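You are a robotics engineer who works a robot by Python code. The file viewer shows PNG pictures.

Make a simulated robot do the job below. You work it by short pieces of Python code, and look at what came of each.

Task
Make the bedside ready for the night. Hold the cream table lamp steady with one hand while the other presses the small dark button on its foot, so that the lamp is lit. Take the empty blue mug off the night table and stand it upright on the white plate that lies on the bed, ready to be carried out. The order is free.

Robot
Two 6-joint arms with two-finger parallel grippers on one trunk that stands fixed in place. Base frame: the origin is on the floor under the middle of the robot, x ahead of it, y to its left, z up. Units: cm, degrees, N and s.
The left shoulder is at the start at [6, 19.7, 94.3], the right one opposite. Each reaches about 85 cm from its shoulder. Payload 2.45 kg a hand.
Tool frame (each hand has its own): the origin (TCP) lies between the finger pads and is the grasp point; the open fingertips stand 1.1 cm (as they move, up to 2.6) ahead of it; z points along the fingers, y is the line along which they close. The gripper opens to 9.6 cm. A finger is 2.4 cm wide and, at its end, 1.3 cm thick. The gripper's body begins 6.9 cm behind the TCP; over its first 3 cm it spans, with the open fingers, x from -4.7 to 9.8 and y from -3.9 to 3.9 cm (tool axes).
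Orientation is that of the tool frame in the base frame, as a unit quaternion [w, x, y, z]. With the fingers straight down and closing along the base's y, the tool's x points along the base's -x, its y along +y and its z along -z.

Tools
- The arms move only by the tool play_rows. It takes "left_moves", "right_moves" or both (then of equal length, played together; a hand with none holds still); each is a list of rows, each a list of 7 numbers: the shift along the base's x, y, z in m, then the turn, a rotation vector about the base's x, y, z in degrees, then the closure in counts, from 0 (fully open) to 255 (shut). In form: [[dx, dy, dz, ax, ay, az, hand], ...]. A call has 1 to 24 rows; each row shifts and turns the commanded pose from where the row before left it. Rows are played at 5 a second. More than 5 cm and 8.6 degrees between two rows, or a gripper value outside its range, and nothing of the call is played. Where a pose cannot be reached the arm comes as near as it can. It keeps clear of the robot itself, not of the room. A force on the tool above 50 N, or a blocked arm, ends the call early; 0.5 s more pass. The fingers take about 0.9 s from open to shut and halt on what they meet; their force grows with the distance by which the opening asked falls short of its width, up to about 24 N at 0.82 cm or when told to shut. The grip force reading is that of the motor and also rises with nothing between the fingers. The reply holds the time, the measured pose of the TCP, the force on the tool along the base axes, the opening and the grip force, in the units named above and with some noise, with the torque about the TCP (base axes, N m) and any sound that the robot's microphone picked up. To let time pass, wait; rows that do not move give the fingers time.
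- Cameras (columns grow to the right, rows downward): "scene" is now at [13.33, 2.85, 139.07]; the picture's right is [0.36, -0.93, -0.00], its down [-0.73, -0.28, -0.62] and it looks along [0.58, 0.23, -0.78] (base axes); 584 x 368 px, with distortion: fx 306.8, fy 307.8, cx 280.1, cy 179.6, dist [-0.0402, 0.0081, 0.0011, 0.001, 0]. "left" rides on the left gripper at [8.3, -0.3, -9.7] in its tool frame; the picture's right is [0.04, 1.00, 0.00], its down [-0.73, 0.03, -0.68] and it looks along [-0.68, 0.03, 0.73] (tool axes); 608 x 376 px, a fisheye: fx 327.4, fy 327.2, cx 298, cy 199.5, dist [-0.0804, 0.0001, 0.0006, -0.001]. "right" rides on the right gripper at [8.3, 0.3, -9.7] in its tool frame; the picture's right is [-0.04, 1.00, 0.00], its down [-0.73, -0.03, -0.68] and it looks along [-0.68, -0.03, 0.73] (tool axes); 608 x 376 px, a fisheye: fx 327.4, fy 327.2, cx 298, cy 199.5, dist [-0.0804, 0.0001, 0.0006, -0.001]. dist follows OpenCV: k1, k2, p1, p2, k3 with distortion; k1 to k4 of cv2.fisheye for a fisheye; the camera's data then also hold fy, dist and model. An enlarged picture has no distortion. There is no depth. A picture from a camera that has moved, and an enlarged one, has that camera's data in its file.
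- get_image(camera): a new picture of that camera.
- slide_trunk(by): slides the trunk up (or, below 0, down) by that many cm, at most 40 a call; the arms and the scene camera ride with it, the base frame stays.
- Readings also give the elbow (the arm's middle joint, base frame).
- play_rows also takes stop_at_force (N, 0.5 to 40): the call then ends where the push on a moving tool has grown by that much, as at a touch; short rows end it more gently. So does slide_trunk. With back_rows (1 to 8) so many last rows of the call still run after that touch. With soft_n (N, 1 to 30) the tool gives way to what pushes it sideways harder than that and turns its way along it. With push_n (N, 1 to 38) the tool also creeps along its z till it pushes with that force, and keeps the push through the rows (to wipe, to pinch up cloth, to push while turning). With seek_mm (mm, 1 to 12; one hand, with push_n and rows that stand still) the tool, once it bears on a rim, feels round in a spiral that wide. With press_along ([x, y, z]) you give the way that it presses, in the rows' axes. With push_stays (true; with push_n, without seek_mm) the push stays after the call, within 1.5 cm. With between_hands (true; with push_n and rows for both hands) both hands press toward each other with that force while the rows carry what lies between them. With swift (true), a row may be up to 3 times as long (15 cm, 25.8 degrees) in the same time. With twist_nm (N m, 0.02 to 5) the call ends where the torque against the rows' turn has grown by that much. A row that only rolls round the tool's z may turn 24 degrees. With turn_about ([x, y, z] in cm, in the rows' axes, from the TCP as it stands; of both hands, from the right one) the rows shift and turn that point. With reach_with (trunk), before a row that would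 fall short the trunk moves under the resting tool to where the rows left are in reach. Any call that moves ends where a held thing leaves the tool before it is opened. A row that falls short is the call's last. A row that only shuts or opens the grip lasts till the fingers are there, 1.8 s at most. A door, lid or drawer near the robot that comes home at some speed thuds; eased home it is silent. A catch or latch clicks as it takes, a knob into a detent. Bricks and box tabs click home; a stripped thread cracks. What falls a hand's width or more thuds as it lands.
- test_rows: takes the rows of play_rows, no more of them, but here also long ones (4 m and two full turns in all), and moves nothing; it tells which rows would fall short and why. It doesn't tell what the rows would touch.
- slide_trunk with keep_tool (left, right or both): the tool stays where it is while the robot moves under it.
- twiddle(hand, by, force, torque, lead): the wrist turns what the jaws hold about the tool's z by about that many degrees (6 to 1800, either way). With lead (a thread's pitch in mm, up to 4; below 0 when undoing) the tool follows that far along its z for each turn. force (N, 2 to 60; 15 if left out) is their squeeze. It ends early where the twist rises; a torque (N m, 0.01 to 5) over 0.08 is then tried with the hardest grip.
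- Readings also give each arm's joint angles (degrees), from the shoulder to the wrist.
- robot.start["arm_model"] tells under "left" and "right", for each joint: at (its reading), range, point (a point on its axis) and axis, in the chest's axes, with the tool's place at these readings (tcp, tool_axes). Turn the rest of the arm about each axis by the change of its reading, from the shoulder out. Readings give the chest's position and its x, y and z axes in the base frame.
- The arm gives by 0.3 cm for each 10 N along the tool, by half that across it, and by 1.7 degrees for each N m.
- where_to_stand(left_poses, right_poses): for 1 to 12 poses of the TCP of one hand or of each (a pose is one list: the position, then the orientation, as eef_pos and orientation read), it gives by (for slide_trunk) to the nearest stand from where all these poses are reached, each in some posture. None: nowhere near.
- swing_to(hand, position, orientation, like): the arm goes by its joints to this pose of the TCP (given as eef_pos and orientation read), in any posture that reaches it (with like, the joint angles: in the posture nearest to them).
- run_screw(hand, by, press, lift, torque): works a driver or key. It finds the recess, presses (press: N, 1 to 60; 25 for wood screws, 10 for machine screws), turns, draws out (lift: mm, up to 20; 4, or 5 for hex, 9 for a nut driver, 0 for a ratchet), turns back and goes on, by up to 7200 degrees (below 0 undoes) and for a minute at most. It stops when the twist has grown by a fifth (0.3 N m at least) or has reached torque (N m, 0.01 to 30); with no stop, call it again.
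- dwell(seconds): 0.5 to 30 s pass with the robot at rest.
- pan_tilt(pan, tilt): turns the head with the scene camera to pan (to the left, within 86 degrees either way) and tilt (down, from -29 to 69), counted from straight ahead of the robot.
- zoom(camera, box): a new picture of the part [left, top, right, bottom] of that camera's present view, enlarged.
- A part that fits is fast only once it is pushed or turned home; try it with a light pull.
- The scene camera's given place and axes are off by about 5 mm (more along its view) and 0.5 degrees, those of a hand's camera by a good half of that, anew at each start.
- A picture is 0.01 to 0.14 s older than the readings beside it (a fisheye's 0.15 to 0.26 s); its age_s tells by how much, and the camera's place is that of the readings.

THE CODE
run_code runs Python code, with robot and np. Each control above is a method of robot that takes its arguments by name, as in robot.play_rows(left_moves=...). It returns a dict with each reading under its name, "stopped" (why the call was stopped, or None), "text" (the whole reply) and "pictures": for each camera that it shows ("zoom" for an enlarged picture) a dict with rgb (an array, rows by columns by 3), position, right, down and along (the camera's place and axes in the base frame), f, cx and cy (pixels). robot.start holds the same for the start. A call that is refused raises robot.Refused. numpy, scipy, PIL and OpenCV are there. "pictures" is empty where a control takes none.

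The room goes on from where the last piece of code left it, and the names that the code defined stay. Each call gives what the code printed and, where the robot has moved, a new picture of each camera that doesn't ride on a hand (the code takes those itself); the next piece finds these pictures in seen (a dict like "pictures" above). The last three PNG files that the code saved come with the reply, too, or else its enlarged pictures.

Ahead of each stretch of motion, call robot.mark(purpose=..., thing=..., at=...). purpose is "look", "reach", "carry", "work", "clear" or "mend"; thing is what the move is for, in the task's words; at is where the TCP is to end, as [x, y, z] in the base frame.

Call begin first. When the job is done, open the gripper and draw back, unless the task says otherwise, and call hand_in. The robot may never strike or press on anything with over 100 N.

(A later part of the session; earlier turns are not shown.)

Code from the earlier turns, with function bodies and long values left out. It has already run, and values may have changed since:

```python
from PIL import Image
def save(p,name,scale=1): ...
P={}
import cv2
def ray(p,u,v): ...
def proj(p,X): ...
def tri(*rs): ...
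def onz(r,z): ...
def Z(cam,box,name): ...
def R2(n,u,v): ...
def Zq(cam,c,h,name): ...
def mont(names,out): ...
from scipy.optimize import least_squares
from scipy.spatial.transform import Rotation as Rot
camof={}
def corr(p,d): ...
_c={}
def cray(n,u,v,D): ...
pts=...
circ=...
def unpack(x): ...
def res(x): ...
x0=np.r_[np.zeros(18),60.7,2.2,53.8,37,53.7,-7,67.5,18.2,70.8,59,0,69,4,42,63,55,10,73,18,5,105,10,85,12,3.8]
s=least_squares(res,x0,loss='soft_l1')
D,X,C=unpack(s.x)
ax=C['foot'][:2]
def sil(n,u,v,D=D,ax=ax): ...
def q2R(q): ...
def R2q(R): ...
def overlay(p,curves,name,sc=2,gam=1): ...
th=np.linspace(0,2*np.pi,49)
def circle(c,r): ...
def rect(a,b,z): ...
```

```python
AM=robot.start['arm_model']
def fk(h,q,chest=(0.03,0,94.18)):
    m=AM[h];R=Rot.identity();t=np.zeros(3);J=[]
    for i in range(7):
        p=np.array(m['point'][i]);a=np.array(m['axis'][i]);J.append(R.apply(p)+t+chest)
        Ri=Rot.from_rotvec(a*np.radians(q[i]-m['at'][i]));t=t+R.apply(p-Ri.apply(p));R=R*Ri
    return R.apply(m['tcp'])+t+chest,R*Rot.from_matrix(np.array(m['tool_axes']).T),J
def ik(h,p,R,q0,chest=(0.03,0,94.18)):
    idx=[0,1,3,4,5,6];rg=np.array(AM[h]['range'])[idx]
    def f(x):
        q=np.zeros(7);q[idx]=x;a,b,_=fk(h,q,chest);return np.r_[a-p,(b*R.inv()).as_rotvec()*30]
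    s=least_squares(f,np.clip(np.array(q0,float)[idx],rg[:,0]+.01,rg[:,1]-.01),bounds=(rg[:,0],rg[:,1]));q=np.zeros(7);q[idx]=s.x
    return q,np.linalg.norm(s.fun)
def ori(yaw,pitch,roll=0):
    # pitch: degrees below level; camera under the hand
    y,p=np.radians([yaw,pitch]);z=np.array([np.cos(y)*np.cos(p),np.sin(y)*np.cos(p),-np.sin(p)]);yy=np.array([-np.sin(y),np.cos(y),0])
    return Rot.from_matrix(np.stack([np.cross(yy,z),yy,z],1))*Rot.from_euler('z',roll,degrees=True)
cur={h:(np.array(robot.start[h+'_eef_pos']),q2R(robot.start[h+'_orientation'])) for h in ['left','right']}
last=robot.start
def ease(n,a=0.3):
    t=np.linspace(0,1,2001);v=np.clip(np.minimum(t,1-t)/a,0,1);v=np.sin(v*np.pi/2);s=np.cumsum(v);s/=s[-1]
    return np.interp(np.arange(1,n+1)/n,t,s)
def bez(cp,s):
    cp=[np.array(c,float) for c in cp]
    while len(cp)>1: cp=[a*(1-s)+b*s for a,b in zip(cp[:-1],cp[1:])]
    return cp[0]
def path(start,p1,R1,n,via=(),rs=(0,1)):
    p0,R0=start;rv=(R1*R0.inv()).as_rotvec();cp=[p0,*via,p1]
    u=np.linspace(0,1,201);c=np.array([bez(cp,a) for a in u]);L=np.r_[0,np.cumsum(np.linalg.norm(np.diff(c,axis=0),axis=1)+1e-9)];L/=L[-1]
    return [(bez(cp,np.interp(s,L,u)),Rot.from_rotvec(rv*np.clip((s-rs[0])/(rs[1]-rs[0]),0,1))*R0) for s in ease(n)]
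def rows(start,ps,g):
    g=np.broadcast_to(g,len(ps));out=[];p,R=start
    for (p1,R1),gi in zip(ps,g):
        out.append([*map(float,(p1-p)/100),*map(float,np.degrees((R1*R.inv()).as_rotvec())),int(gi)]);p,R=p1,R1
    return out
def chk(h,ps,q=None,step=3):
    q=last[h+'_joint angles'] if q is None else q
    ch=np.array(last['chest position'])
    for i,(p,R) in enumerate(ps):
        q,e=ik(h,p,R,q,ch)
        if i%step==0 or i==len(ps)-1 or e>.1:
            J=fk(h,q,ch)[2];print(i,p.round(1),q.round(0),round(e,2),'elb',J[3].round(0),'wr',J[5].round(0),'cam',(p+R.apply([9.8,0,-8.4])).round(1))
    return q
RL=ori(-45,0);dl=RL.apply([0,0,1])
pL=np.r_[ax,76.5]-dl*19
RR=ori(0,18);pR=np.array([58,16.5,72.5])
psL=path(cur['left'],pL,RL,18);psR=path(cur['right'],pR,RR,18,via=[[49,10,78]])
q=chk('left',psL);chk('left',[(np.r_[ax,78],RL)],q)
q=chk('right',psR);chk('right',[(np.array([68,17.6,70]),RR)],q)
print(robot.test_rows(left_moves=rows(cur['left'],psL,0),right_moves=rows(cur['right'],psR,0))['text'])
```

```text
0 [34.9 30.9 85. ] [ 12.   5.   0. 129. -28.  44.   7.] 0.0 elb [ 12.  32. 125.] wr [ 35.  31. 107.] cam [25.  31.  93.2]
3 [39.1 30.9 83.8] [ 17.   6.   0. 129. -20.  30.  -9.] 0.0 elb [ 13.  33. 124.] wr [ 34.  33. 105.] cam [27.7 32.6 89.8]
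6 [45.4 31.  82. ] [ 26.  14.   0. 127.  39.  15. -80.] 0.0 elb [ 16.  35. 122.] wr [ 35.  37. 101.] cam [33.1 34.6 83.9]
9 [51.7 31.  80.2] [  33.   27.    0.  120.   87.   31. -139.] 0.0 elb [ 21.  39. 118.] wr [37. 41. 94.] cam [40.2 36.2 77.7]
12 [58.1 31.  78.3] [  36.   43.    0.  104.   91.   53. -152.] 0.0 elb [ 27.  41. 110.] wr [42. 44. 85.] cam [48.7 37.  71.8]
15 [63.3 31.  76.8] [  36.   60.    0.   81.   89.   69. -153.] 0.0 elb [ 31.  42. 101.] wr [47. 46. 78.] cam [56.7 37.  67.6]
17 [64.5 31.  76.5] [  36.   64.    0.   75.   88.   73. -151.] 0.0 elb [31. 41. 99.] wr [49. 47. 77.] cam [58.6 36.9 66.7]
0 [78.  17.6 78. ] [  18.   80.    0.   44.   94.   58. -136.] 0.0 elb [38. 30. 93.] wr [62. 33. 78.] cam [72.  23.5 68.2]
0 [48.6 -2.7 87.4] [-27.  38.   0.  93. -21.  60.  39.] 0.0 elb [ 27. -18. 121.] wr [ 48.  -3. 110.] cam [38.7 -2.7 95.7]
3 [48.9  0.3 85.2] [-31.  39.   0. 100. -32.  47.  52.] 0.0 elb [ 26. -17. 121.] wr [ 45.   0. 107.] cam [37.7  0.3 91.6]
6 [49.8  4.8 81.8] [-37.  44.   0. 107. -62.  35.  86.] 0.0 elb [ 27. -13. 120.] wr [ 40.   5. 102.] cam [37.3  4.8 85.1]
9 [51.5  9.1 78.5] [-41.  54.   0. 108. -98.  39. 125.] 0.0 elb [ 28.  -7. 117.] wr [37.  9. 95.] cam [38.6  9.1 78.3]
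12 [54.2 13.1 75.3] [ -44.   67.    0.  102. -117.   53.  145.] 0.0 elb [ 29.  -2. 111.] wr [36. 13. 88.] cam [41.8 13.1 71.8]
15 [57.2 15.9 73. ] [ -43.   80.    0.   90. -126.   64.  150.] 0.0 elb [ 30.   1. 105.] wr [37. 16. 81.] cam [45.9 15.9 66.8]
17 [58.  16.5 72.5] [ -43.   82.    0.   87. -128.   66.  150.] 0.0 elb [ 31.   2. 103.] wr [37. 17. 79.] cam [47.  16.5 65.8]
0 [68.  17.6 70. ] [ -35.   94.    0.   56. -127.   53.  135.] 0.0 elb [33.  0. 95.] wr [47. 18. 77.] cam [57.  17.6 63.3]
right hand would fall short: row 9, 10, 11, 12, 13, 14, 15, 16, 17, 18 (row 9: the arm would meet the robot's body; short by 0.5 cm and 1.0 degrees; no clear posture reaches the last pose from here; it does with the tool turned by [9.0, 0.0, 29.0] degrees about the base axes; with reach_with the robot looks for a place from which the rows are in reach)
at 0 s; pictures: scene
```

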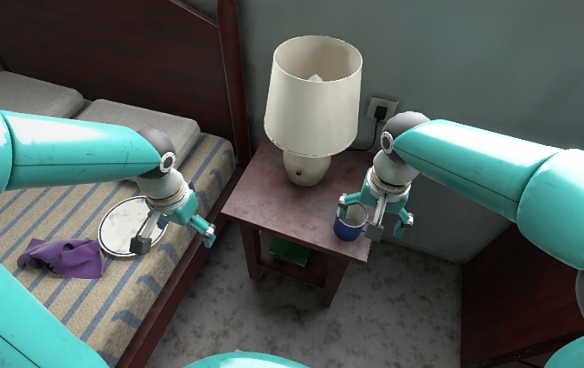

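```python
btn=X['btn']
for yaw,pit in [(0,18),(8,18),(15,18),(20,18),(15,12),(10,25)]:
    R=ori(yaw,pit);d=R.apply([0,0,1])
    for back in [2,6,9]:
        p=btn-d*back
        ps=path(cur['right'],p,R,18,via=[[54,5,80]])
        t=robot.test_rows(right_moves=rows(cur['right'],ps,0))['text']
        print(yaw,pit,back,ik('right',p,R,[-40,80,0,70,-120,50,140])[0].round(0),t[:230])
print(robot.where_to_stand(right_poses=[[*(btn-ori(0,18).apply([0,0,b])),*R2q(ori(0,18))] for b in (2,6)])['text'])
print(robot.where_to_stand(right_poses=[[*(btn-ori(10,18).apply([0,0,b])),*R2q(ori(10,18))] for b in (2,7)])['text'])
```

```text
0 18 2 [ -36.   94.    0.   58. -127.   54.  136.] right hand would fall short: row 11, 12, 13, 14, 15, 16, 17, 18 (row 11: the arm would meet the robot's body; short by 2.4 cm and 5.0 degrees; no clear posture reaches the last pose from here; it does with the tool turned by [7.0,
0 18 6 [ -39.   88.    0.   71. -128.   59.  142.] right hand would fall short: row 11, 12, 13, 14, 15, 16, 17, 18 (row 11: the arm would meet the robot's body; short by 2.2 cm and 5.0 degrees; no clear posture reaches the last pose from here; it does with the tool turned by [9.0,
0 18 9 [ -41.   85.    0.   79. -127.   63.  146.] right hand would fall short: row 10, 11, 12, 13, 14, 15, 16, 17, 18 (row 10: the arm would meet the robot's body; short by 0.4 cm and 1.0 degrees; no clear posture reaches the last pose from here; it does with the tool turned by [
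8 18 2 [ -33.   90.    0.   66. -141.   51.  143.] right hand would fall short: row 12, 13, 14, 15, 16, 17, 18 (row 12: the arm would meet the robot's body; short by 2.1 cm and 5.0 degrees; no clear posture reaches the last pose from here; it does with the tool turned by [5.0, 1.0
8 18 6 [ -35.   85.    0.   79. -141.   57.  148.] right hand would fall short: row 12, 13, 14, 15, 16, 17, 18 (row 12: the arm would meet the robot's body; short by 1.9 cm and 5.0 degrees; no clear posture reaches the last pose from here; it does with the tool turned by [4.0, 22.
8 18 9 [ -37.   81.    0.   87. -141.   61.  151.] right hand would fall short: row 12, 13, 14, 15, 16, 17, 18 (row 12: the arm would meet the robot's body; short by 1.8 cm and 5.0 degrees; no clear posture reaches the last pose from here; it does with the tool turned by [4.0, 22.
15 18 2 [ -30.   87.    0.   71. -152.   48.  149.] right hand would fall short: row 13, 14, 15, 16, 17, 18 (row 13: the arm would meet the robot's body; short by 0.4 cm and 1.0 degrees; no clear posture reaches the last pose from here; it does with the tool turned by [0.0, 11.0, 1
15 18 6 [ -31.   82.    0.   84. -153.   55.  152.] right hand would fall short: row 13, 14, 15, 16, 17, 18 (row 13: the arm would meet the robot's body; short by 0.4 cm and 1.0 degrees; no clear posture reaches the last pose from here; it does with the tool turned by [0.0, 11.0, 1
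15 18 9 [ -33.   79.    0.   92. -153.   60.  155.] right hand would fall short: row 13, 14, 15, 16, 17, 18 (row 13: the arm would meet the robot's body; short by 0.4 cm and 1.0 degrees; no clear posture reaches the last pose from here; it does with the tool turned by [0.0, 11.0, 1
20 18 2 [ -27.   86.    0.   74. -161.   46.  152.] right hand would fall short: row 16, 17, 18 (row 16: the arm would meet the robot's body; short by 1.0 cm and 2.0 degrees; the last pose is in reach with the trunk moved by -15.0 cm; with reach_with the robot looks for a place fro
20 18 6 [ -29.   80.    0.   86. -162.   54.  155.] right hand would fall short: row 17, 18 (row 17: the arm would meet the robot's body; short by 0.9 cm and 2.0 degrees; the last pose is in reach with the trunk moved by -10.0 cm; with reach_with the robot looks for a place from wh
20 18 9 [ -30.   77.    0.   95. -162.   59.  157.] right hand would fall short: row 17, 18 (row 17: the arm would meet the robot's body; short by 0.7 cm and 2.0 degrees; the last pose is in reach with the trunk moved by -10.0 cm; with reach_with the robot looks for a place from wh
15 12 2 [ -29.   90.    0.   70. -158.   55.  152.] right hand would fall short: row 13, 14, 15, 16, 17, 18 (row 13: the arm would meet the robot's body; short by 1.0 cm and 2.0 degrees; no clear posture reaches the last pose from here; it does with the tool turned by [-1.0, 11.0, 
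15 12 6 [ -31.   86.    0.   83. -158.   63.  155.] right hand would fall short: row 13, 14, 15, 16, 17, 18 (row 13: the arm would meet the robot's body; short by 0.9 cm and 2.0 degrees; no clear posture reaches the last pose from here; it does with the tool turned by [-1.0, 11.0, 
15 12 9 [ -32.   83.    0.   91. -157.   68.  157.] right hand would fall short: row 13, 14, 15, 16, 17, 18 (row 13: the arm would meet the robot's body; short by 1.0 cm and 3.0 degrees; the last pose is in reach with the trunk moved by -40.0 cm; with reach_with the robot looks for
10 25 2 [ -32.   86.    0.   68. -135.   42.  137.] right hand would fall short: row 12, 13, 14, 15, 16, 17, 18 (row 12: the arm would meet the robot's body; short by 0.4 cm and 1.0 degrees; no clear posture reaches the last pose from here; it does with the tool turned by [6.0, 1.0
10 25 6 [ -35.   80.    0.   80. -137.   48.  143.] right hand would fall short: row 13, 14, 15, 16, 17, 18 (row 13: the arm would meet the robot's body; short by 2.1 cm and 5.0 degrees; no clear posture reaches the last pose from here; it does with the tool turned by [6.0, 1.0, 14
10 25 9 [ -37.   76.    0.   88. -137.   51.  146.] right hand would fall short: row 13, 14, 15, 16, 17, 18 (row 13: the arm would meet the robot's body; short by 1.9 cm and 5.0 degrees; no clear posture reaches the last pose from here; it does with the tool turned by [6.0, 1.0, 14
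by: None
by: None
at 0 s; pictures: scene
```

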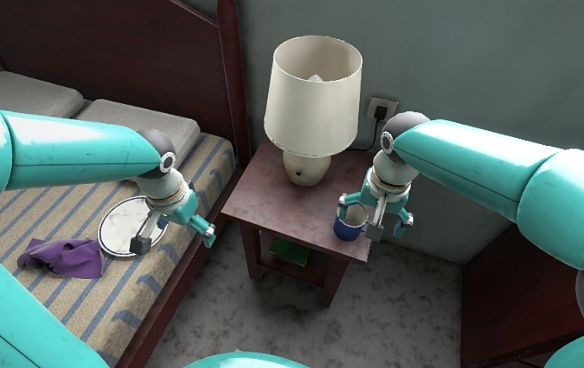

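```python
mug=np.r_[C['mugrim'][:2],66.0];plate=np.r_[C['plate'][:2],57.5]
def W(h,*pr):
    return robot.where_to_stand(**{h+'_poses':[[*map(float,p),*R2q(R)] for p,R in pr]})['text']
for yaw,pit in [(-90,90),(90,90),(-60,90),(-90,70),(-60,70),(-60,50),(-45,50),(-70,45),(-45,35)]:
    R=ori(yaw,pit);print('mug',yaw,pit,W('left',(mug,R),(mug-R.apply([0,0,8]),R)),ik('left',mug,R,last['left_joint angles']))
for yaw,pit in [(0,90),(-30,90),(0,70),(30,70),(0,50),(30,50),(-30,50),(30,35)]:
    R=ori(yaw,pit);print('plate',yaw,pit,W('left',(plate,R),(plate-R.apply([0,0,8]),R)),ik('left',plate,R,last['left_joint angles']))
for yaw in [30,35,40,45,50]:
    R=ori(yaw,0);p=np.r_[ax,78];print('neck R',yaw,W('right',(p,R),(p-R.apply([0,0,16]),R)),ik('right',p,R,[-10,80,0,40,100,40,-130]))
for yaw in [25,30,35]:
    R=ori(yaw,18);print('btn R',yaw,W('right',*[(btn-R.apply([0,0,2.6])-[b,0,0],R) for b in (-1,5)]),ik('right',btn-R.apply([0,0,2.6]),R,[-30,80,0,70,-160,40,150]))
for yaw in [0,-10]:
    R=ori(yaw,18);print('btn L',yaw,W('left',*[(btn-R.apply([0,0,2.6])-[b,0,0],R) for b in (-1,8)]),ik('left',btn-R.apply([0,0,2.6]),R,[0,80,0,70,160,40,-150]),ik('left',btn-R.apply([0,0,2.6]),R,[0,80,0,70,0,-40,0]))
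```

```text
mug -90 90 by: None (array([-16.61,  79.96,   0.  ,  48.62, -22.42,  59.43, -60.51]), np.float64(4.4030046985731425e-14))
mug 90 90 by: None (array([-16.62,  79.92,   0.  ,  48.71, -22.43,  59.38, 119.51]), np.float64(4.028274418370147e-10))
mug -60 90 by: None (array([-16.61,  79.95,   0.  ,  48.64, -22.43,  59.42, -30.51]), np.float64(1.849457203005311e-10))
mug -90 70 by: 0.0 (array([ -9.21,  74.32,   0.  ,  58.93,  -0.07,  46.79, -80.73]), np.float64(2.3478962337210075e-14))
mug -60 70 by: 0.0 (array([-10.89,  69.02,   0.  ,  73.14,  -8.97,  28.96, -43.33]), np.float64(2.8810424528509056e-14))
mug -60 50 by: 0.0 (array([  -3.82,   66.35,    0.  ,   85.57, -118.78,  -15.77,   62.55]), np.float64(3.562702485782928e-14))
mug -45 50 by: 0.0 (array([ -6.71,  64.93,   0.  ,  92.84, -46.63,  -8.7 ,   4.63]), np.float64(3.997719295827802e-14))
mug -70 45 by: -10.0 (array([  -0.62,   68.75,    0.  ,   80.03, -123.66,  -27.09,   57.81]), np.float64(3.409827534521841e-14))
mug -45 35 by: 0.0 (array([ -1.75,  67.41,   0.  ,  98.1 , -40.48, -30.49,  -7.1 ]), np.float64(2.7383004127375283e-13))
plate 0 90 by: -10.0 (array([ 51.14,  68.23,   0.  ,  44.37, -15.74,  52.62, -43.16]), np.float64(2.947334206666257e-13))
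plate -30 90 by: -10.0 (array([ 51.13,  68.24,   0.  ,  44.36, -15.74,  52.63, -73.16]), np.float64(1.779200375606372e-14))
plate 0 70 by: -10.0 (array([ 57.48,  59.8 ,   0.  ,  65.51,  14.07,  28.14, -71.91]), np.float64(5.618257981960143e-13))
plate 30 70 by: -10.0 (array([ 54.52,  57.05,   0.  ,  74.73,  -9.41,  13.99, -19.22]), np.float64(4.676185019643901e-14))
plate 0 50 by: -20.0 (array([  64.22,   60.13,    0.  ,   73.32, -109.88,  -29.57,   50.05]), np.float64(9.942220948931682e-11))
plate 30 50 by: 0.0 (array([ 58.79,  56.38,   0.  ,  89.  , -32.43, -19.97,   0.58]), np.float64(5.176725811458389e-13))
plate -30 50 by: -10.0 (array([  65.34,   72.97,    0.  ,   39.07, -143.12,  -60.42,   61.94]), np.float64(7.66689587937669e-14))
plate 30 35 by: 0.0 (array([ 62.09,  60.69,   0.  ,  92.48, -31.66, -42.47,  -3.94]), np.float64(1.2900507292276423e-11))
neck R 30 by: -10.0 (array([ -19.72,  112.65,    0.  ,    2.  ,  149.  ,   17.29, -169.16]), np.float64(0.9337578384201202))
neck R 35 by: -20.0 (array([ -17.77,   98.73,    0.  ,   30.4 ,  148.54,   31.11, -172.  ]), np.float64(0.36866780352236533))
neck R 40 by: None (array([ -16.24,   98.91,    0.  ,   28.67,  135.85,   31.63, -161.13]), np.float64(2.593755808193937e-12))
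neck R 45 by: None (array([ -14.63,  105.33,    0.  ,   13.12,  112.55,   30.09, -137.63]), np.float64(0.0830815915243309))
neck R 50 by: None (array([ -13.32,  104.59,    0.  ,   13.13,  103.98,   34.03, -130.34]), np.float64(0.8754802444614322))
btn R 25 by: -10.0 (array([ -27.05,   83.95,    0.  ,   75.86, -164.  ,   44.75,  152.61]), np.float64(1.4751134406529531))
btn R 30 by: -10.0 (array([ -27.26,   83.12,    0.  ,   75.17, -164.  ,   41.03,  150.7 ]), np.float64(3.5735271599319645))
btn R 35 by: -10.0 (array([ -27.34,   82.36,    0.  ,   74.03, -164.  ,   36.66,  148.51]), np.float64(5.620846307485248))
btn L 0 by: 0.0 (array([  15.06,   62.58,    0.  ,   93.88,  148.55,   43.85, -172.  ]), np.float64(11.021456446335419)) (array([  5.64,  65.6 ,   0.  , 105.27,   0.78, -63.96, -21.14]), np.float64(2.634189348230118e-14))
btn L -10 by: 0.0 (array([  16.66,   62.39,    0.  ,   92.77,  138.5 ,   43.  , -172.  ]), np.float64(7.973676296767515)) (array([ 10.95,  63.79,   0.  , 104.44, -15.4 , -58.28, -17.79]), np.float64(4.250914393191375e-14))
at 0 s; pictures: scene
```

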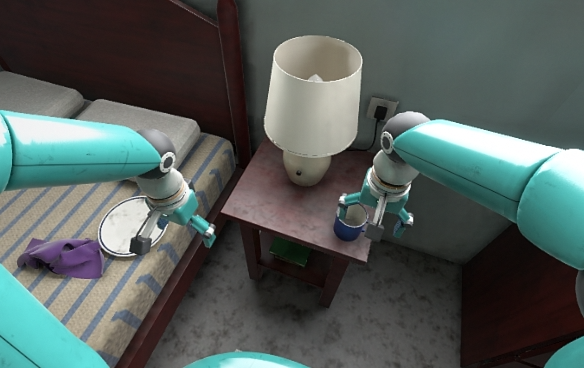

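```python
def jpath(h,q0,q1,n,ch):
    return [fk(h,np.array(q0)*(1-s)+np.array(q1)*s,ch)[:2] for s in ease(n)]
for dz in [10,15]:
    up=np.array([0,0,dz]);print('trunk',-dz)
    for yaw,pit in [(20,18),(24,18),(28,18),(24,14)]:
        R=ori(yaw,pit);tip=btn-R.apply([0,0,2.6])+up+[0,1,0]
        q,e=ik('right',tip-R.apply([0,0,7]),R,[-25,75,0,80,10,-40,-20])
        ps=jpath('right',last['right_joint angles'],q,18,np.array(last['chest position']))+[(tip-[2,0,0],R),(tip+[1,0,0],R)]
        print(' R',yaw,pit,q.round(0),robot.test_rows(right_moves=rows(cur['right'],ps,0))['text'][:200])
    for yaw in [-45,-50]:
        R=ori(yaw,0);p=np.r_[ax,78]+up
        ps=path(cur['left'],p-R.apply([0,0,18]),R,18)+[(p-R.apply([0,0,9]),R),(p,R)]
        print(' L',yaw,ik('left',*ps[17],[20,70,0,60,90,60,-140])[0].round(0),ik('left',p,R,[20,70,0,60,90,60,-140])[0].round(0),robot.test_rows(left_moves=rows(cur['left'],ps,0))['text'][:200])
    for yaw,pit in [(-60,70),(-60,60),(-60,50),(-75,50),(-75,60),(-70,35)]:
        print(' mug',yaw,pit,ik('left',mug+up,ori(yaw,pit),[0,60,0,80,40,30,-80])[0].round(0))
    for yaw,pit in [(0,70),(0,60),(0,50),(-15,60),(-15,50),(0,35)]:
        print(' plate',yaw,pit,ik('left',plate+up,ori(yaw,pit),[60,60,0,80,40,30,-80])[0].round(0))
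```

```text
trunk -10
 R 20 18 [-35.  63.   0. 101.  26. -52. -28.] right hand would fall short: row 17, 18, 19, 20 (row 17: the arm would meet the robot's body; short by 0.8 cm and 4.0 degrees; no clear posture reaches the last pose from here; it does with the tool t
 R 24 18 [-32.  62.   0. 102.  19. -50. -26.] every row is in reach
 R 28 18 [-30.  61.   0. 103.  11. -48. -23.] every row is in reach
 R 24 14 [-32.  64.   0. 103.  15. -57. -23.] every row is in reach
 L -45 [  32.   49.    0.   83.   89.   69. -144.] [  15.   66.    0.   55.   94.   56. -133.] every row is in reach
 L -50 [  32.   54.    0.   71.   82.   74. -135.] [  16.   70.    0.   45.   86.   60. -124.] every row is in reach
 mug -60 70 [-14.  58.   0.  75.  -8.  38. -41.]
 mug -60 60 [-11.  55.   0.  83.   8.  26. -58.]
 mug -60 50 [ -8.  54.   0.  89.  39.  20. -91.]
 mug -75 50 [ -6.  58.   0.  79.  31.  35. -96.]
 mug -75 60 [-10.  58.   0.  75.  12.  39. -76.]
 mug -70 35 [  -1.   58.    0.   87.   67.   35. -129.]
 plate 0 70 [ 55.  46.   0.  73.  10.  33. -66.]
 plate 0 60 [ 59.  45.   0.  79.  36.  28. -92.]
 plate 0 50 [  63.   45.    0.   83.   62.   30. -120.]
 plate -15 60 [  60.   49.    0.   70.   30.   41. -100.]
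 plate -15 50 [  64.   50.    0.   71.   47.   44. -116.]
 plate 0 35 [  67.   49.    0.   85.   87.   43. -146.]
trunk -15
 R 20 18 [-37.  57.   0. 102.  31. -47. -33.] right hand would fall short: row 19, 20 (row 19: the arm would meet the robot's body; short by 5.4 cm and 1.0 degrees; no clear posture reaches the last pose from here; it does with the tool turned by
 R 24 18 [-34.  55.   0. 103.  23. -45. -29.] every row is in reach
 R 28 18 [-32.  54.   0. 104.  15. -42. -26.] every row is in reach
 R 24 14 [-34.  57.   0. 105.  19. -52. -26.] every row is in reach
 L -45 [  30.   43.    0.   84.   88.   68. -139.] [  13.   61.    0.   57.   92.   54. -128.] every row is in reach
 L -50 [  31.   48.    0.   72.   82.   73. -131.] [  14.   65.    0.   47.   85.   59. -120.] every row is in reach
 mug -60 70 [-16.  54.   0.  73.  -7.  44. -41.]
 mug -60 60 [-13.  50.   0.  82.   5.  32. -54.]
 mug -60 50 [-10.  49.   0.  89.  30.  24. -80.]
 mug -75 50 [ -8.  53.   0.  79.  28.  39. -89.]
 mug -75 60 [-11.  54.   0.  74.  11.  44. -72.]
 mug -70 35 [  -3.   52.    0.   88.   61.   36. -120.]
 plate 0 70 [ 54.  41.   0.  75.   8.  38. -63.]
 plate 0 60 [ 58.  39.   0.  81.  31.  32. -86.]
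 plate 0 50 [  62.   39.    0.   85.   56.   32. -112.]
 plate -15 60 [ 59.  43.   0.  71.  28.  44. -96.]
 plate -15 50 [  63.   44.    0.   74.   44.   46. -112.]
 plate 0 35 [  66.   42.    0.   89.   83.   43. -140.]
at 0 s; pictures: scene
```

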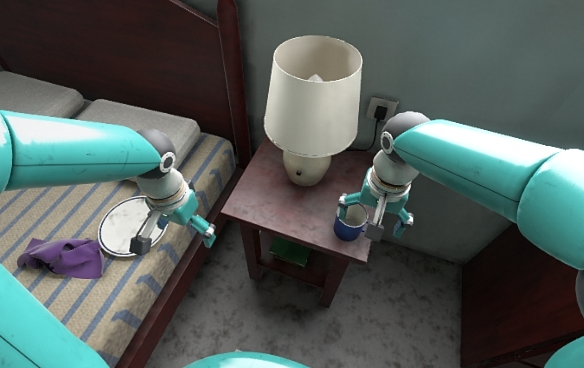

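```python
def upd(r,show=True):
    global last
    last=r
    if show: print(r['text'])
    return r
def meas(h): return (np.array(last[h+'_eef_pos'],float),q2R(last[h+'_orientation']))
RL=ori(-47,0);dl=RL.apply([0,0,1]);pL=np.r_[ax,77]-dl*17
robot.mark(purpose='reach',thing='cream table lamp',at=[float(a) for a in pL])
upd(robot.slide_trunk(by=-10))
cur={h:meas(h) for h in cur}
def G(cam,name):
    P[name]=robot.get_image(camera=cam)['pictures'][cam];camof[name]=cam[0];return P[name]
G('left','l1');G('right','r1');G('scene','s1')
for a in [('left',(510,130),90,'l1plate'),('right',(335,235),75,'r1mug')]:
    Zq(*a);camof[a[3]]=a[0][0]
psL=path(cur['left'],pL,RL,18)
rw=rows(cur['left'],psL,0);chk('left',psL);t=robot.test_rows(left_moves=rw)['text'];print(t)
if t.startswith('every'):
    upd(robot.play_rows(left_moves=rw));cur['left']=psL[-1]
    save(G('left','l2'),'l2.png',2);save(P['r1'],'r1.png',2);save(P['l1'],'l1.png',2)
```

```text
clock: 1.8
left_eef_pos: [34.79, 30.92, 75.16]
left_orientation: [0.0, 0.0, 1.0, 0.0]
left_ft_force: [-0.2, 0.0, 0.0]
left_ft_torque: [-0.01, 0.03, -0.01]
left_width: 9.61
left_grasp_force: 0.0
left_joint angles: [11.8, 4.4, 0.0, 128.8, -27.8, 46.1, 7.5]
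left_elbow: [12.14, 32.01, 114.78]
right_eef_pos: [48.6, -2.78, 77.64]
right_orientation: [-0.001, 0.0, 1.0, 0.0]
right_ft_force: [-1.1, -0.2, 0.7]
right_ft_torque: [0.0, 0.04, -0.01]
right_width: 9.61
right_grasp_force: 0.1
right_joint angles: [-26.5, 37.7, 0.0, 91.8, -20.4, 61.4, 38.0]
right_elbow: [26.67, -18.32, 110.73]
trunk travel left (down, up): [-31.8, 27.2]
chest position: [0.01, 0.01, 84.19]
chest axes: [[1.0, 0.0, -0.0006], [0.0, 1.0, -0.0001], [0.0006, 0.0001, 1.0]]
head pan, tilt: [21.4, 51.4]
0 [35.1 30.9 75.2] [ 12.   5.   0. 129. -27.  45.   7.] 0.0 elb [ 12.  32. 115.] wr [35. 31. 97.] cam [25.2 31.  83.4]
3 [39.5 30.8 75.4] [ 16.   5.   0. 127. -18.  33. -10.] 0.0 elb [ 12.  33. 115.] wr [35. 33. 97.] cam [28.2 32.5 81.4]
6 [46.1 30.6 75.8] [ 23.  10.   0. 124.  25.  21. -62.] 0.0 elb [ 14.  34. 114.] wr [36. 37. 94.] cam [33.9 34.4 77.8]
9 [52.8 30.4 76.2] [  28.   20.    0.  117.   72.   32. -118.] 0.0 elb [ 19.  37. 110.] wr [38. 40. 90.] cam [41.4 35.8 73.8]
12 [59.6 30.2 76.6] [  31.   34.    0.  102.   84.   51. -138.] 0.0 elb [ 24.  39. 105.] wr [44. 44. 84.] cam [50.4 36.4 70.1]
15 [65.1 30.  76.9] [  31.   49.    0.   83.   87.   67. -142.] 0.0 elb [29. 40. 98.] wr [50. 46. 78.] cam [58.7 36.3 67.6]
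17 [66.4 30.  77. ] [  31.   52.    0.   77.   87.   70. -141.] 0.0 elb [31. 40. 96.] wr [51. 46. 77.] cam [60.7 36.1 67.2]
every row is in reach
clock: 6.5
left_eef_pos: [65.99, 29.99, 76.98]
left_orientation: [0.647, 0.282, 0.65, -0.282]
left_ft_force: [-1.4, 0.3, 0.1]
left_ft_torque: [0.02, 0.01, 0.03]
left_width: 9.61
left_grasp_force: 0.0
left_joint angles: [31.3, 51.4, 0.0, 78.3, 86.9, 70.2, -141.3]
left_elbow: [30.34, 39.54, 96.44]
right_eef_pos: [48.63, -2.83, 77.6]
right_orientation: [-0.001, 0.0, 1.0, 0.0]
right_ft_force: [0.0, 0.1, 0.0]
right_ft_torque: [0.01, 0.02, -0.02]
right_width: 9.61
right_grasp_force: 0.1
right_joint angles: [-26.4, 37.7, 0.0, 91.8, -20.5, 61.4, 38.0]
right_elbow: [26.67, -18.32, 110.73]
left joints allow a turn about the tool's z of: [30.0, -310.0]
trunk travel left (down, up): [-31.8, 27.2]
chest position: [0.02, 0.02, 84.19]
chest axes: [[1.0, 0.0, -0.0007], [0.0, 1.0, -0.0001], [0.0007, 0.0001, 1.0]]
head pan, tilt: [21.4, 51.4]
at 7 s; pictures: scene, l2.png, r1.png, l1.png
```

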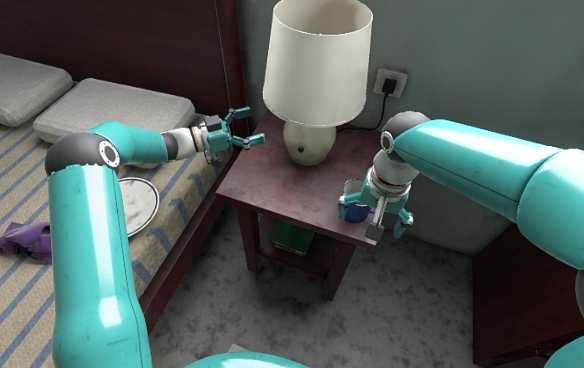

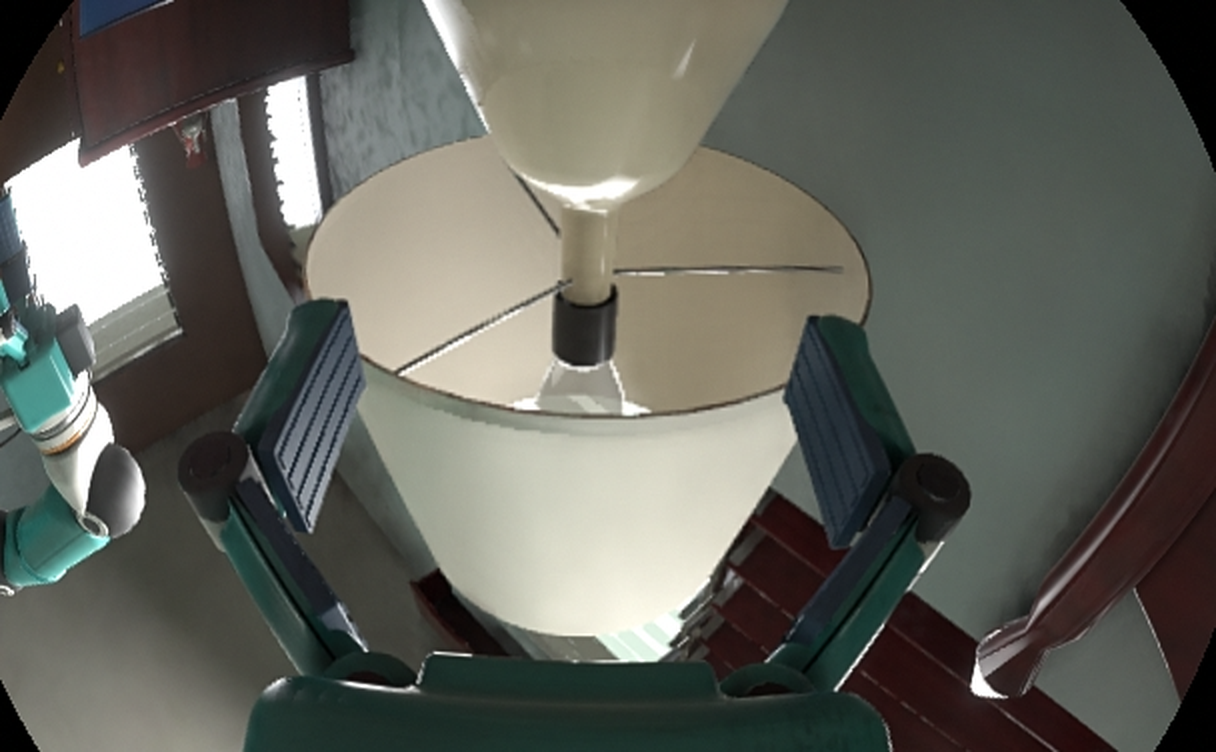

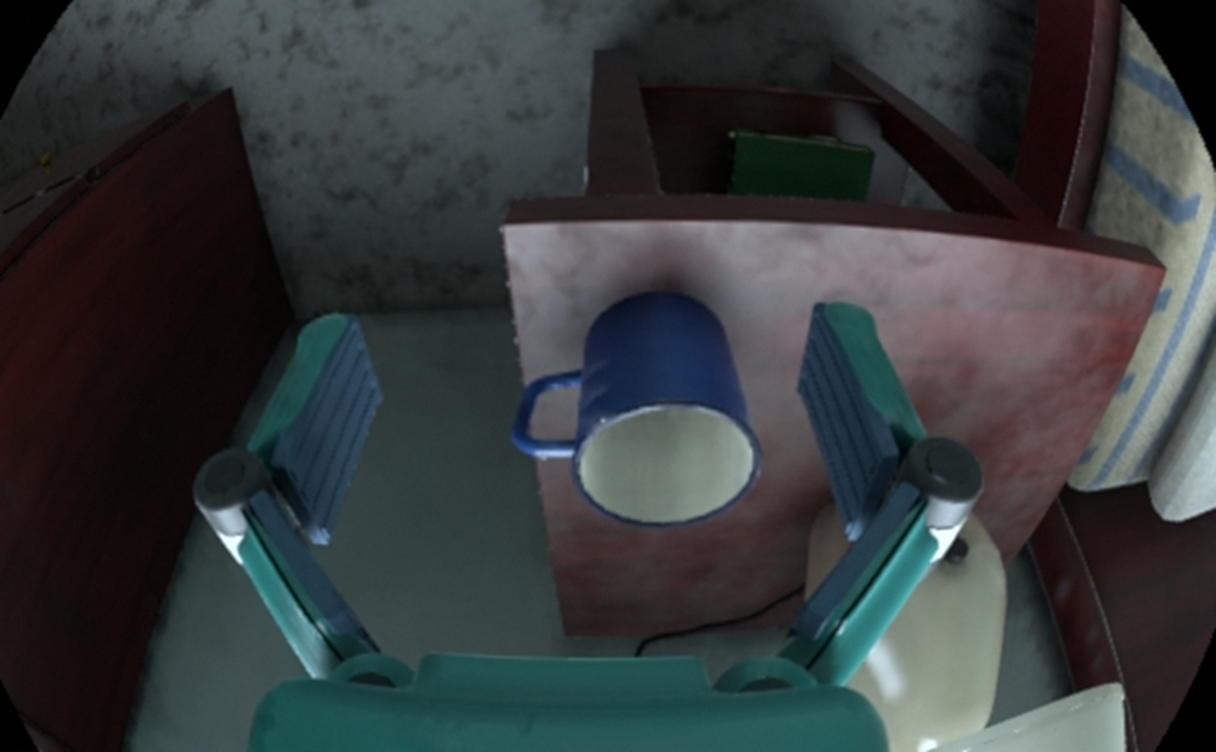

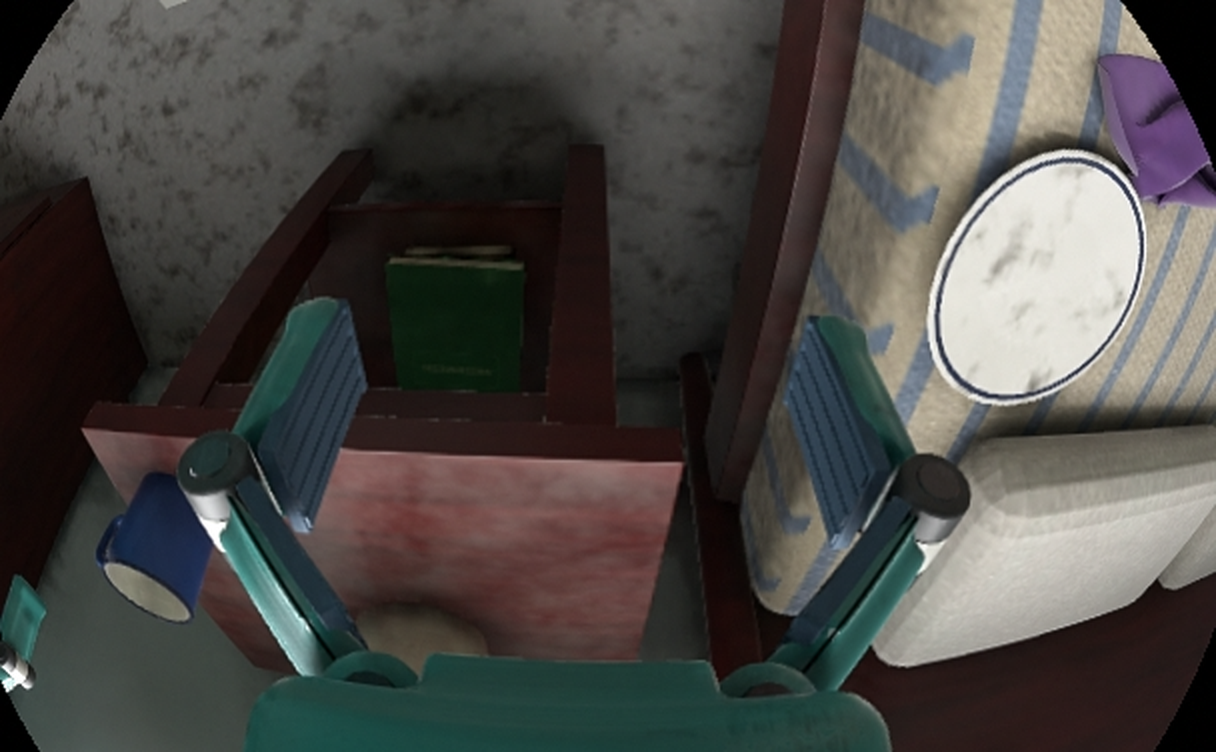

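```python
Z('left',[140,0,450,240],'l2z');camof['l2z']='l'
Z('right',[390,230,590,376],'r2z');camof['r2z']='r'
Z('left',[0,130,110,260],'l2hand');camof['l2hand']='l'
```

```text
l2z (608, 608, 3) {'position': array([59.24, 36.94, 68.99]), 'right': array([ 0.73,  0.68, -0.04]), 'down': array([-0.44,  0.51,  0.74]), 'along': array([ 0.52, -0.52,  0.67]), 'f': 466.7, 'cx': 311.5, 'cy': 468.4, 'age_s': 0.222}
r2z (608, 608, 3) {'position': array([40.26, -2.61, 87.26]), 'right': array([0.04, 1.  , 0.  ]), 'down': array([ 0.73, -0.03,  0.68]), 'along': array([ 0.68, -0.03, -0.73]), 'f': 297.0, 'cx': -29.0, 'cy': -29.0, 'age_s': 0.154}
l2hand (608, 608, 3) {'position': array([59.24, 36.94, 68.99]), 'right': array([ 0.73,  0.68, -0.04]), 'down': array([-0.44,  0.51,  0.74]), 'along': array([ 0.52, -0.52,  0.67]), 'f': 663.5, 'cx': 1052.8, 'cy': 320.9, 'age_s': 0.222}
at 7 s; pictures: l2z.png, r2z.png, l2hand.png
```

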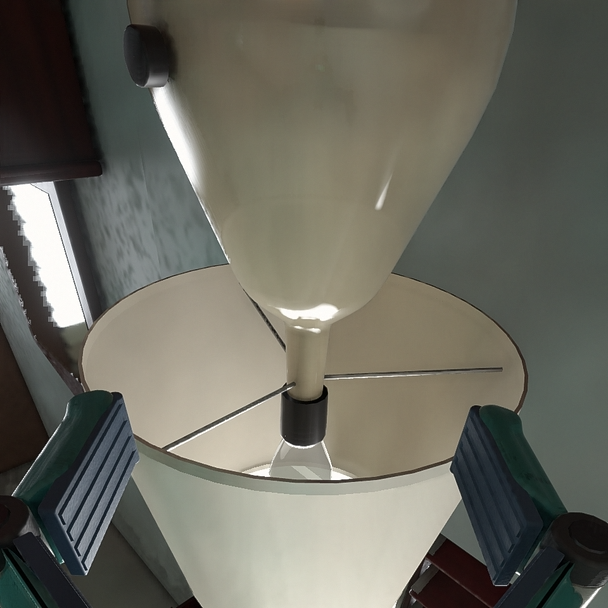

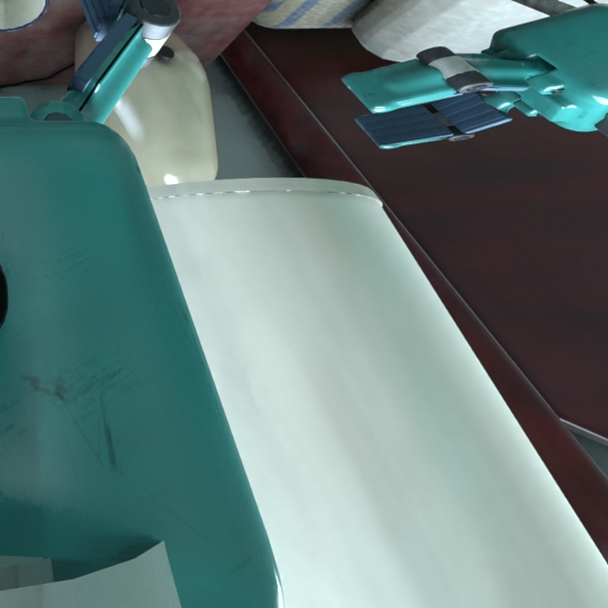

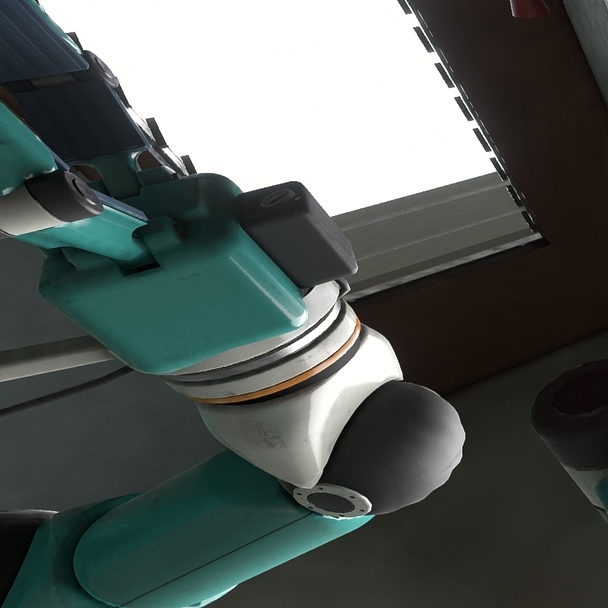

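```python
Zq('right',(478,275),25,'r2B');camof['r2B']='r'
Zq('scene',(302,150),22,'s2B');camof['s2B']='s'
mont(['r2B','s2B'],'a.png')
mont(['r1mug','l1plate'],'b.png')
Z('scene',[160,80,290,180],'s2lh');camof['s2lh']='s'
```

```text
[(608, 608, 3), (608, 584, 3)]
[(608, 608, 3), (608, 608, 3)]
s2lh (372, 584, 3) {'position': array([ 13.35,   2.86, 129.07]), 'right': array([ 0.36, -0.93, -0.  ]), 'down': array([-0.73, -0.29, -0.62]), 'along': array([ 0.58,  0.23, -0.78]), 'f': 1130.9, 'cx': 497.7, 'cy': 370.5, 'age_s': 0.09}
at 7 s; pictures: a.png, b.png, s2lh.png
```

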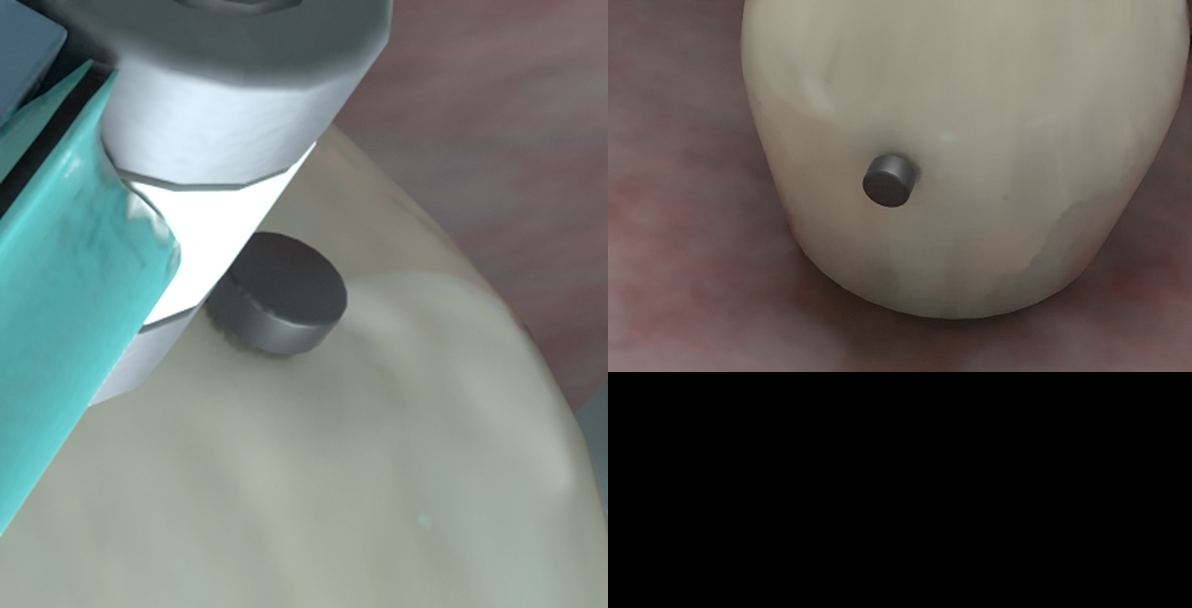

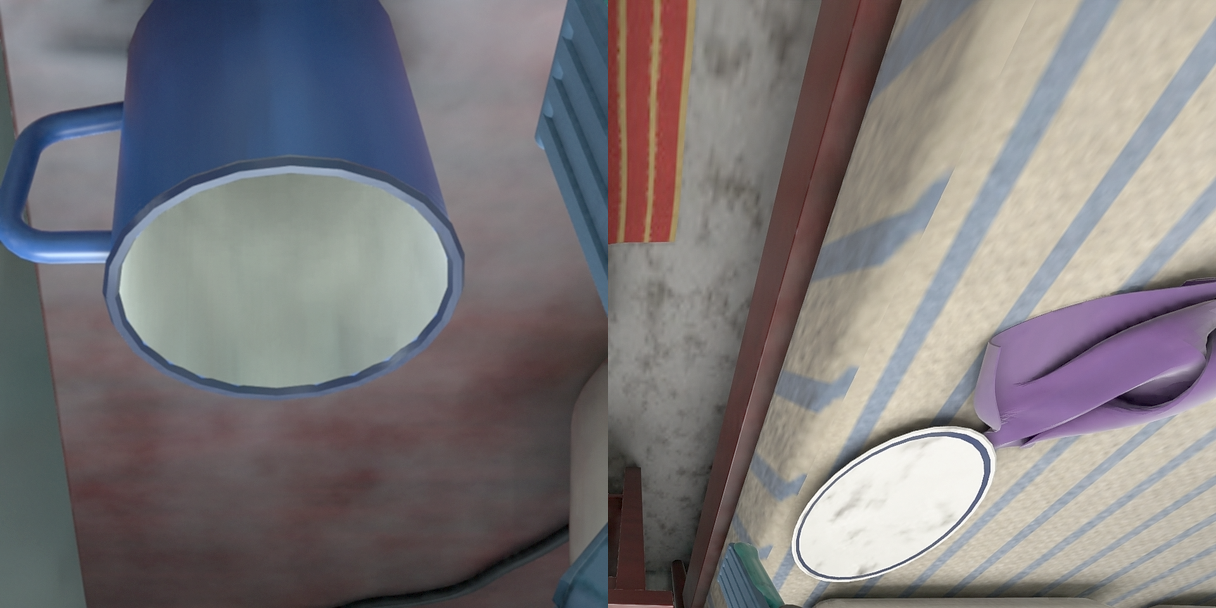

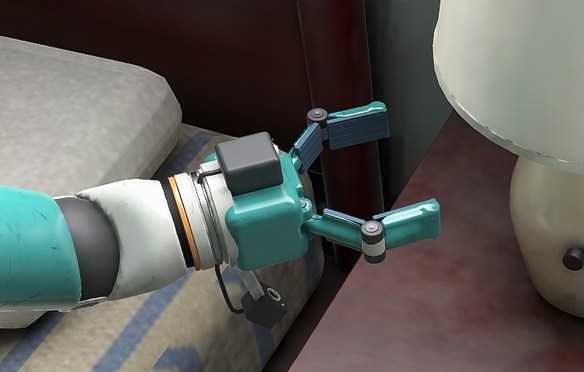

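```python
pts['btn']=[('sB',286,194),('lB',317,288),('r2B',289,278),('s2B',885-608,188),('l2z',137,54)]
pts['FLt']=pts['FLt'][:3]+[('l1',340.5,230.5),('r1',582.5,134)]
pts['FRt']=pts['FRt'][:3]+[('l1',41,214),('r1',251,113)]
circ['shbot']=circ['shbot'][:10]+[('l2z',u,v) for u,v in [(80,365),(130,291),(200,268),(420,279),(490,313),(528,380),(420,470),(310,482),(200,467),(150,446)]]+[('r2z',u,v) for u,v in [(200,181),(270,177),(340,181)]]
circ['mugrim']=circ['mugrim'][:13]+[('r1mug',u,v) for u,v in [(290,155),(465,265),(290,397),(103,290),(416,188),(150,195),(420,356),(155,366)]]
circ['plate']=circ['plate'][:14]+[('l1plate',u-608,v) for u,v in [(950,426),(997,462),(840,581),(792,540),(940,548),(860,458)]]
s=least_squares(res,s.x,loss='soft_l1');D,X,C=unpack(s.x);print(s.cost,D,X,C,sep='\n');print(res(s.x))
print(np.sqrt(np.diag(np.linalg.inv(s.jac.T@s.jac))))
ax=C['foot'][:2].copy();btn=X['btn'].copy()
for n,l in [('l2z',[(127,10),(165,125),(195,195),(215,238),(230,268),(250,295),(275,317),(286,330),(287,380),(281,395),(516,10),(497,85),(440,193),(410,242),(392,275),(370,300),(340,319),(329,330),(325,370),(328,395)]),('r2z',[(205,72),(212,110),(216,150),(217,170),(215,180)])]:
    print(n,[sil(n,*a,D=D,ax=ax) for a in l])
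pl,Rl=meas('left')
def toTool(Xw,h='left'):
    p,R=meas(h);return R.inv().apply(Xw-p)
print('far tip top',toTool(tri(cray('s2lh',387,109,D),cray('r2z',380,149,D))[0]),'far tip bot',toTool(tri(cray('s2lh',389,137,D),cray('r2z',355,119,D))[0]))
print(fk('left',last['left_joint angles'],np.array(last['chest position']))[0])
# hand's own outline in its camera: points of the pads' camera-side edge (tool x=+1.1)
def ontool(n,u,v,h,k,val):
    o,d=cray(n,u,v,D);p,R=meas(h);o=R.inv().apply(o-p);d=R.inv().apply(d);return o+d*(val-o[k])/d[k]
for u,v in [(387,109),(329,122),(316,125),(297,148),(437,198),(385,212),(362,221),(325,210)]: print((u,v),ontool('s2lh',u,v,'left',0,-1.2))
for u,v in [(217,143),(267,131),(279,165),(228,175)]: print('box',ontool('s2lh',u,v,'left',0,-4.7))
for u,v in [(287,309),(268,329),(247,318),(243,296)]: print('cam',ontool('s2lh',u,v,'left',1,-1.2))
for u,v in [(170,177),(120,180),(85,190),(60,196),(200,168)]: print('wrist',ontool('s2lh',u,v,'left',1,2.4))
```

```text
44.4894601417334
{'s': array([ 0.13,  0.2 , -0.8 ,  0.01,  0.53,  0.16]), 'l': array([ 0.49, -0.22, -0.55,  0.03,  0.48, -0.17]), 'r': array([ 0.04, -0.14, -0.31,  0.13, -0.17, -0.57])}
{'FLt': array([54.01, 37.55, 59.68]), 'FLb': array([54.01, 37.55, 56.84]), 'FRt': array([54.06, -7.68, 59.68]), 'FRb': array([54.06, -7.68, 56.84]), 'btn': array([69.6 , 17.97, 69.01])}
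{'mugrim': array([62.24, -0.16, 68.11,  4.35]), 'plate': array([42.4 , 63.67, 54.59, 10.92]), 'foot': array([78.38, 18.01, 59.68,  5.74]), 'shtop': array([ 78.38,  18.01, 101.94,  10.19]), 'shbot': array([78.38, 18.01, 81.78, 13.28]), 'mugbot': array([62.24, -0.16, 59.88,  4.13])}
[ 0.33  0.5  -1.15  0.03  1.33  0.4   2.47 -1.09 -1.83  0.11  1.93 -0.66
  0.22 -0.69 -1.04  0.53 -0.68 -2.28 -0.48 -0.38 -0.42  0.27 -0.06  0.2
  0.42 -0.04  0.12 -0.29 -0.1  -0.34 -2.91  0.45 -0.83  0.22 -0.34 -0.03
  0.13  0.8   0.23  1.08  0.27  0.64 -0.12 -0.55  0.01  0.02  0.48 -0.51
 -0.03  0.06 -0.02  1.88 -0.24  2.44 -0.63  0.04 -0.33 -0.16 -0.36 -0.03
  0.21  0.55 -0.4   0.26  0.28  0.05 -0.05  0.35  0.03 -0.06  0.81 -0.51
  0.08 -0.16 -0.04  0.3  -0.61  0.12 -0.15 -0.07  0.29 -0.36 -0.14  0.41
 -0.07 -0.26 -0.3  -0.42  0.51 -0.42 -0.3   0.13  0.15 -0.71  0.71 -0.39
 -0.21  0.33  0.13  1.51  0.52 -0.12 -0.33 -0.89 -0.47  0.68 -0.19 -0.71
 -5.29  0.4   0.22  0.66  1.29  1.03 -0.03  1.03 -0.36  0.21 -1.59  0.14
  4.9  -1.9   1.39  0.6   0.01  0.48  0.69  0.83 -0.76 -1.45 -1.4  -1.08
  0.24 -0.07  1.   -0.42  1.07 -1.47 -0.36 -0.04  0.6  -0.32  0.84  0.94
 -1.24 -0.45 -0.81 -0.7  -0.41 -0.97 -0.42  1.01 -0.64  0.35  0.46 -1.21
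  0.03  0.51  1.24  0.59  0.34  0.99 -0.77  0.46  0.13 -0.17 -0.58 -0.75
  0.54  0.43 -0.15]
[0.29 0.32 0.33 0.21 0.19 0.15 0.28 0.18 0.13 0.16 0.19 0.14 0.18 0.17
 0.14 0.2  0.21 0.16 0.22 0.09 0.18 0.28 0.18 0.22 0.2  0.22 0.15 0.28
 0.21 0.28 0.06 0.32 0.58 0.6  0.15 0.21 0.22 0.16 0.2  0.11 0.16 0.12
 0.21]
l2z [(7.89, 67.87), (7.04, 71.45), (6.05, 74.24), (5.26, 76.26), (4.59, 77.84), (3.55, 79.42), (2.1, 80.81), (1.43, 81.65), (1.32, 85.23), (1.71, 86.42), (7.58, 67.15), (7.56, 69.36), (6.16, 73.51), (5.16, 75.91), (4.5, 77.73), (3.48, 79.33), (1.84, 80.73), (1.23, 81.51), (1.18, 84.32), (1.52, 86.24)]
r2z [(7.57, 69.3), (6.18, 73.31), (4.61, 76.97), (3.81, 78.65), (3.22, 79.42)]
far tip top [-1.37  5.22  1.19] far tip bot [1.11 5.16 1.11]
[66.05 30.11 77.36]
(387, 109) [-1.2   5.33  1.12]
(329, 122) [-1.2   5.45 -3.14]
(316, 125) [-1.2   5.47 -4.08]
(297, 148) [-1.2   3.58 -5.99]
(437, 198) [-1.2  -4.69  1.24]
(385, 212) [-1.2  -4.7  -2.39]
(362, 221) [-1.2  -4.95 -4.04]
(325, 210) [-1.2  -3.08 -5.98]
box [ -4.7    1.74 -11.35]
box [-4.7   1.73 -8.06]
box [-4.7  -1.78 -8.21]
box [ -4.7   -1.53 -11.42]
cam [ 9.01 -1.2  -9.46]
cam [ 10.53  -1.2  -11.11]
cam [  8.77  -1.2  -12.39]
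cam [  6.48  -1.2  -12.29]
wrist [ -2.38   2.4  -14.76]
wrist [ -3.13   2.4  -17.83]
wrist [ -3.02   2.4  -20.08]
wrist [ -3.03   2.4  -21.65]
wrist [ -2.51   2.4  -12.75]
at 7 s; pictures: none, as the robot has not moved
```

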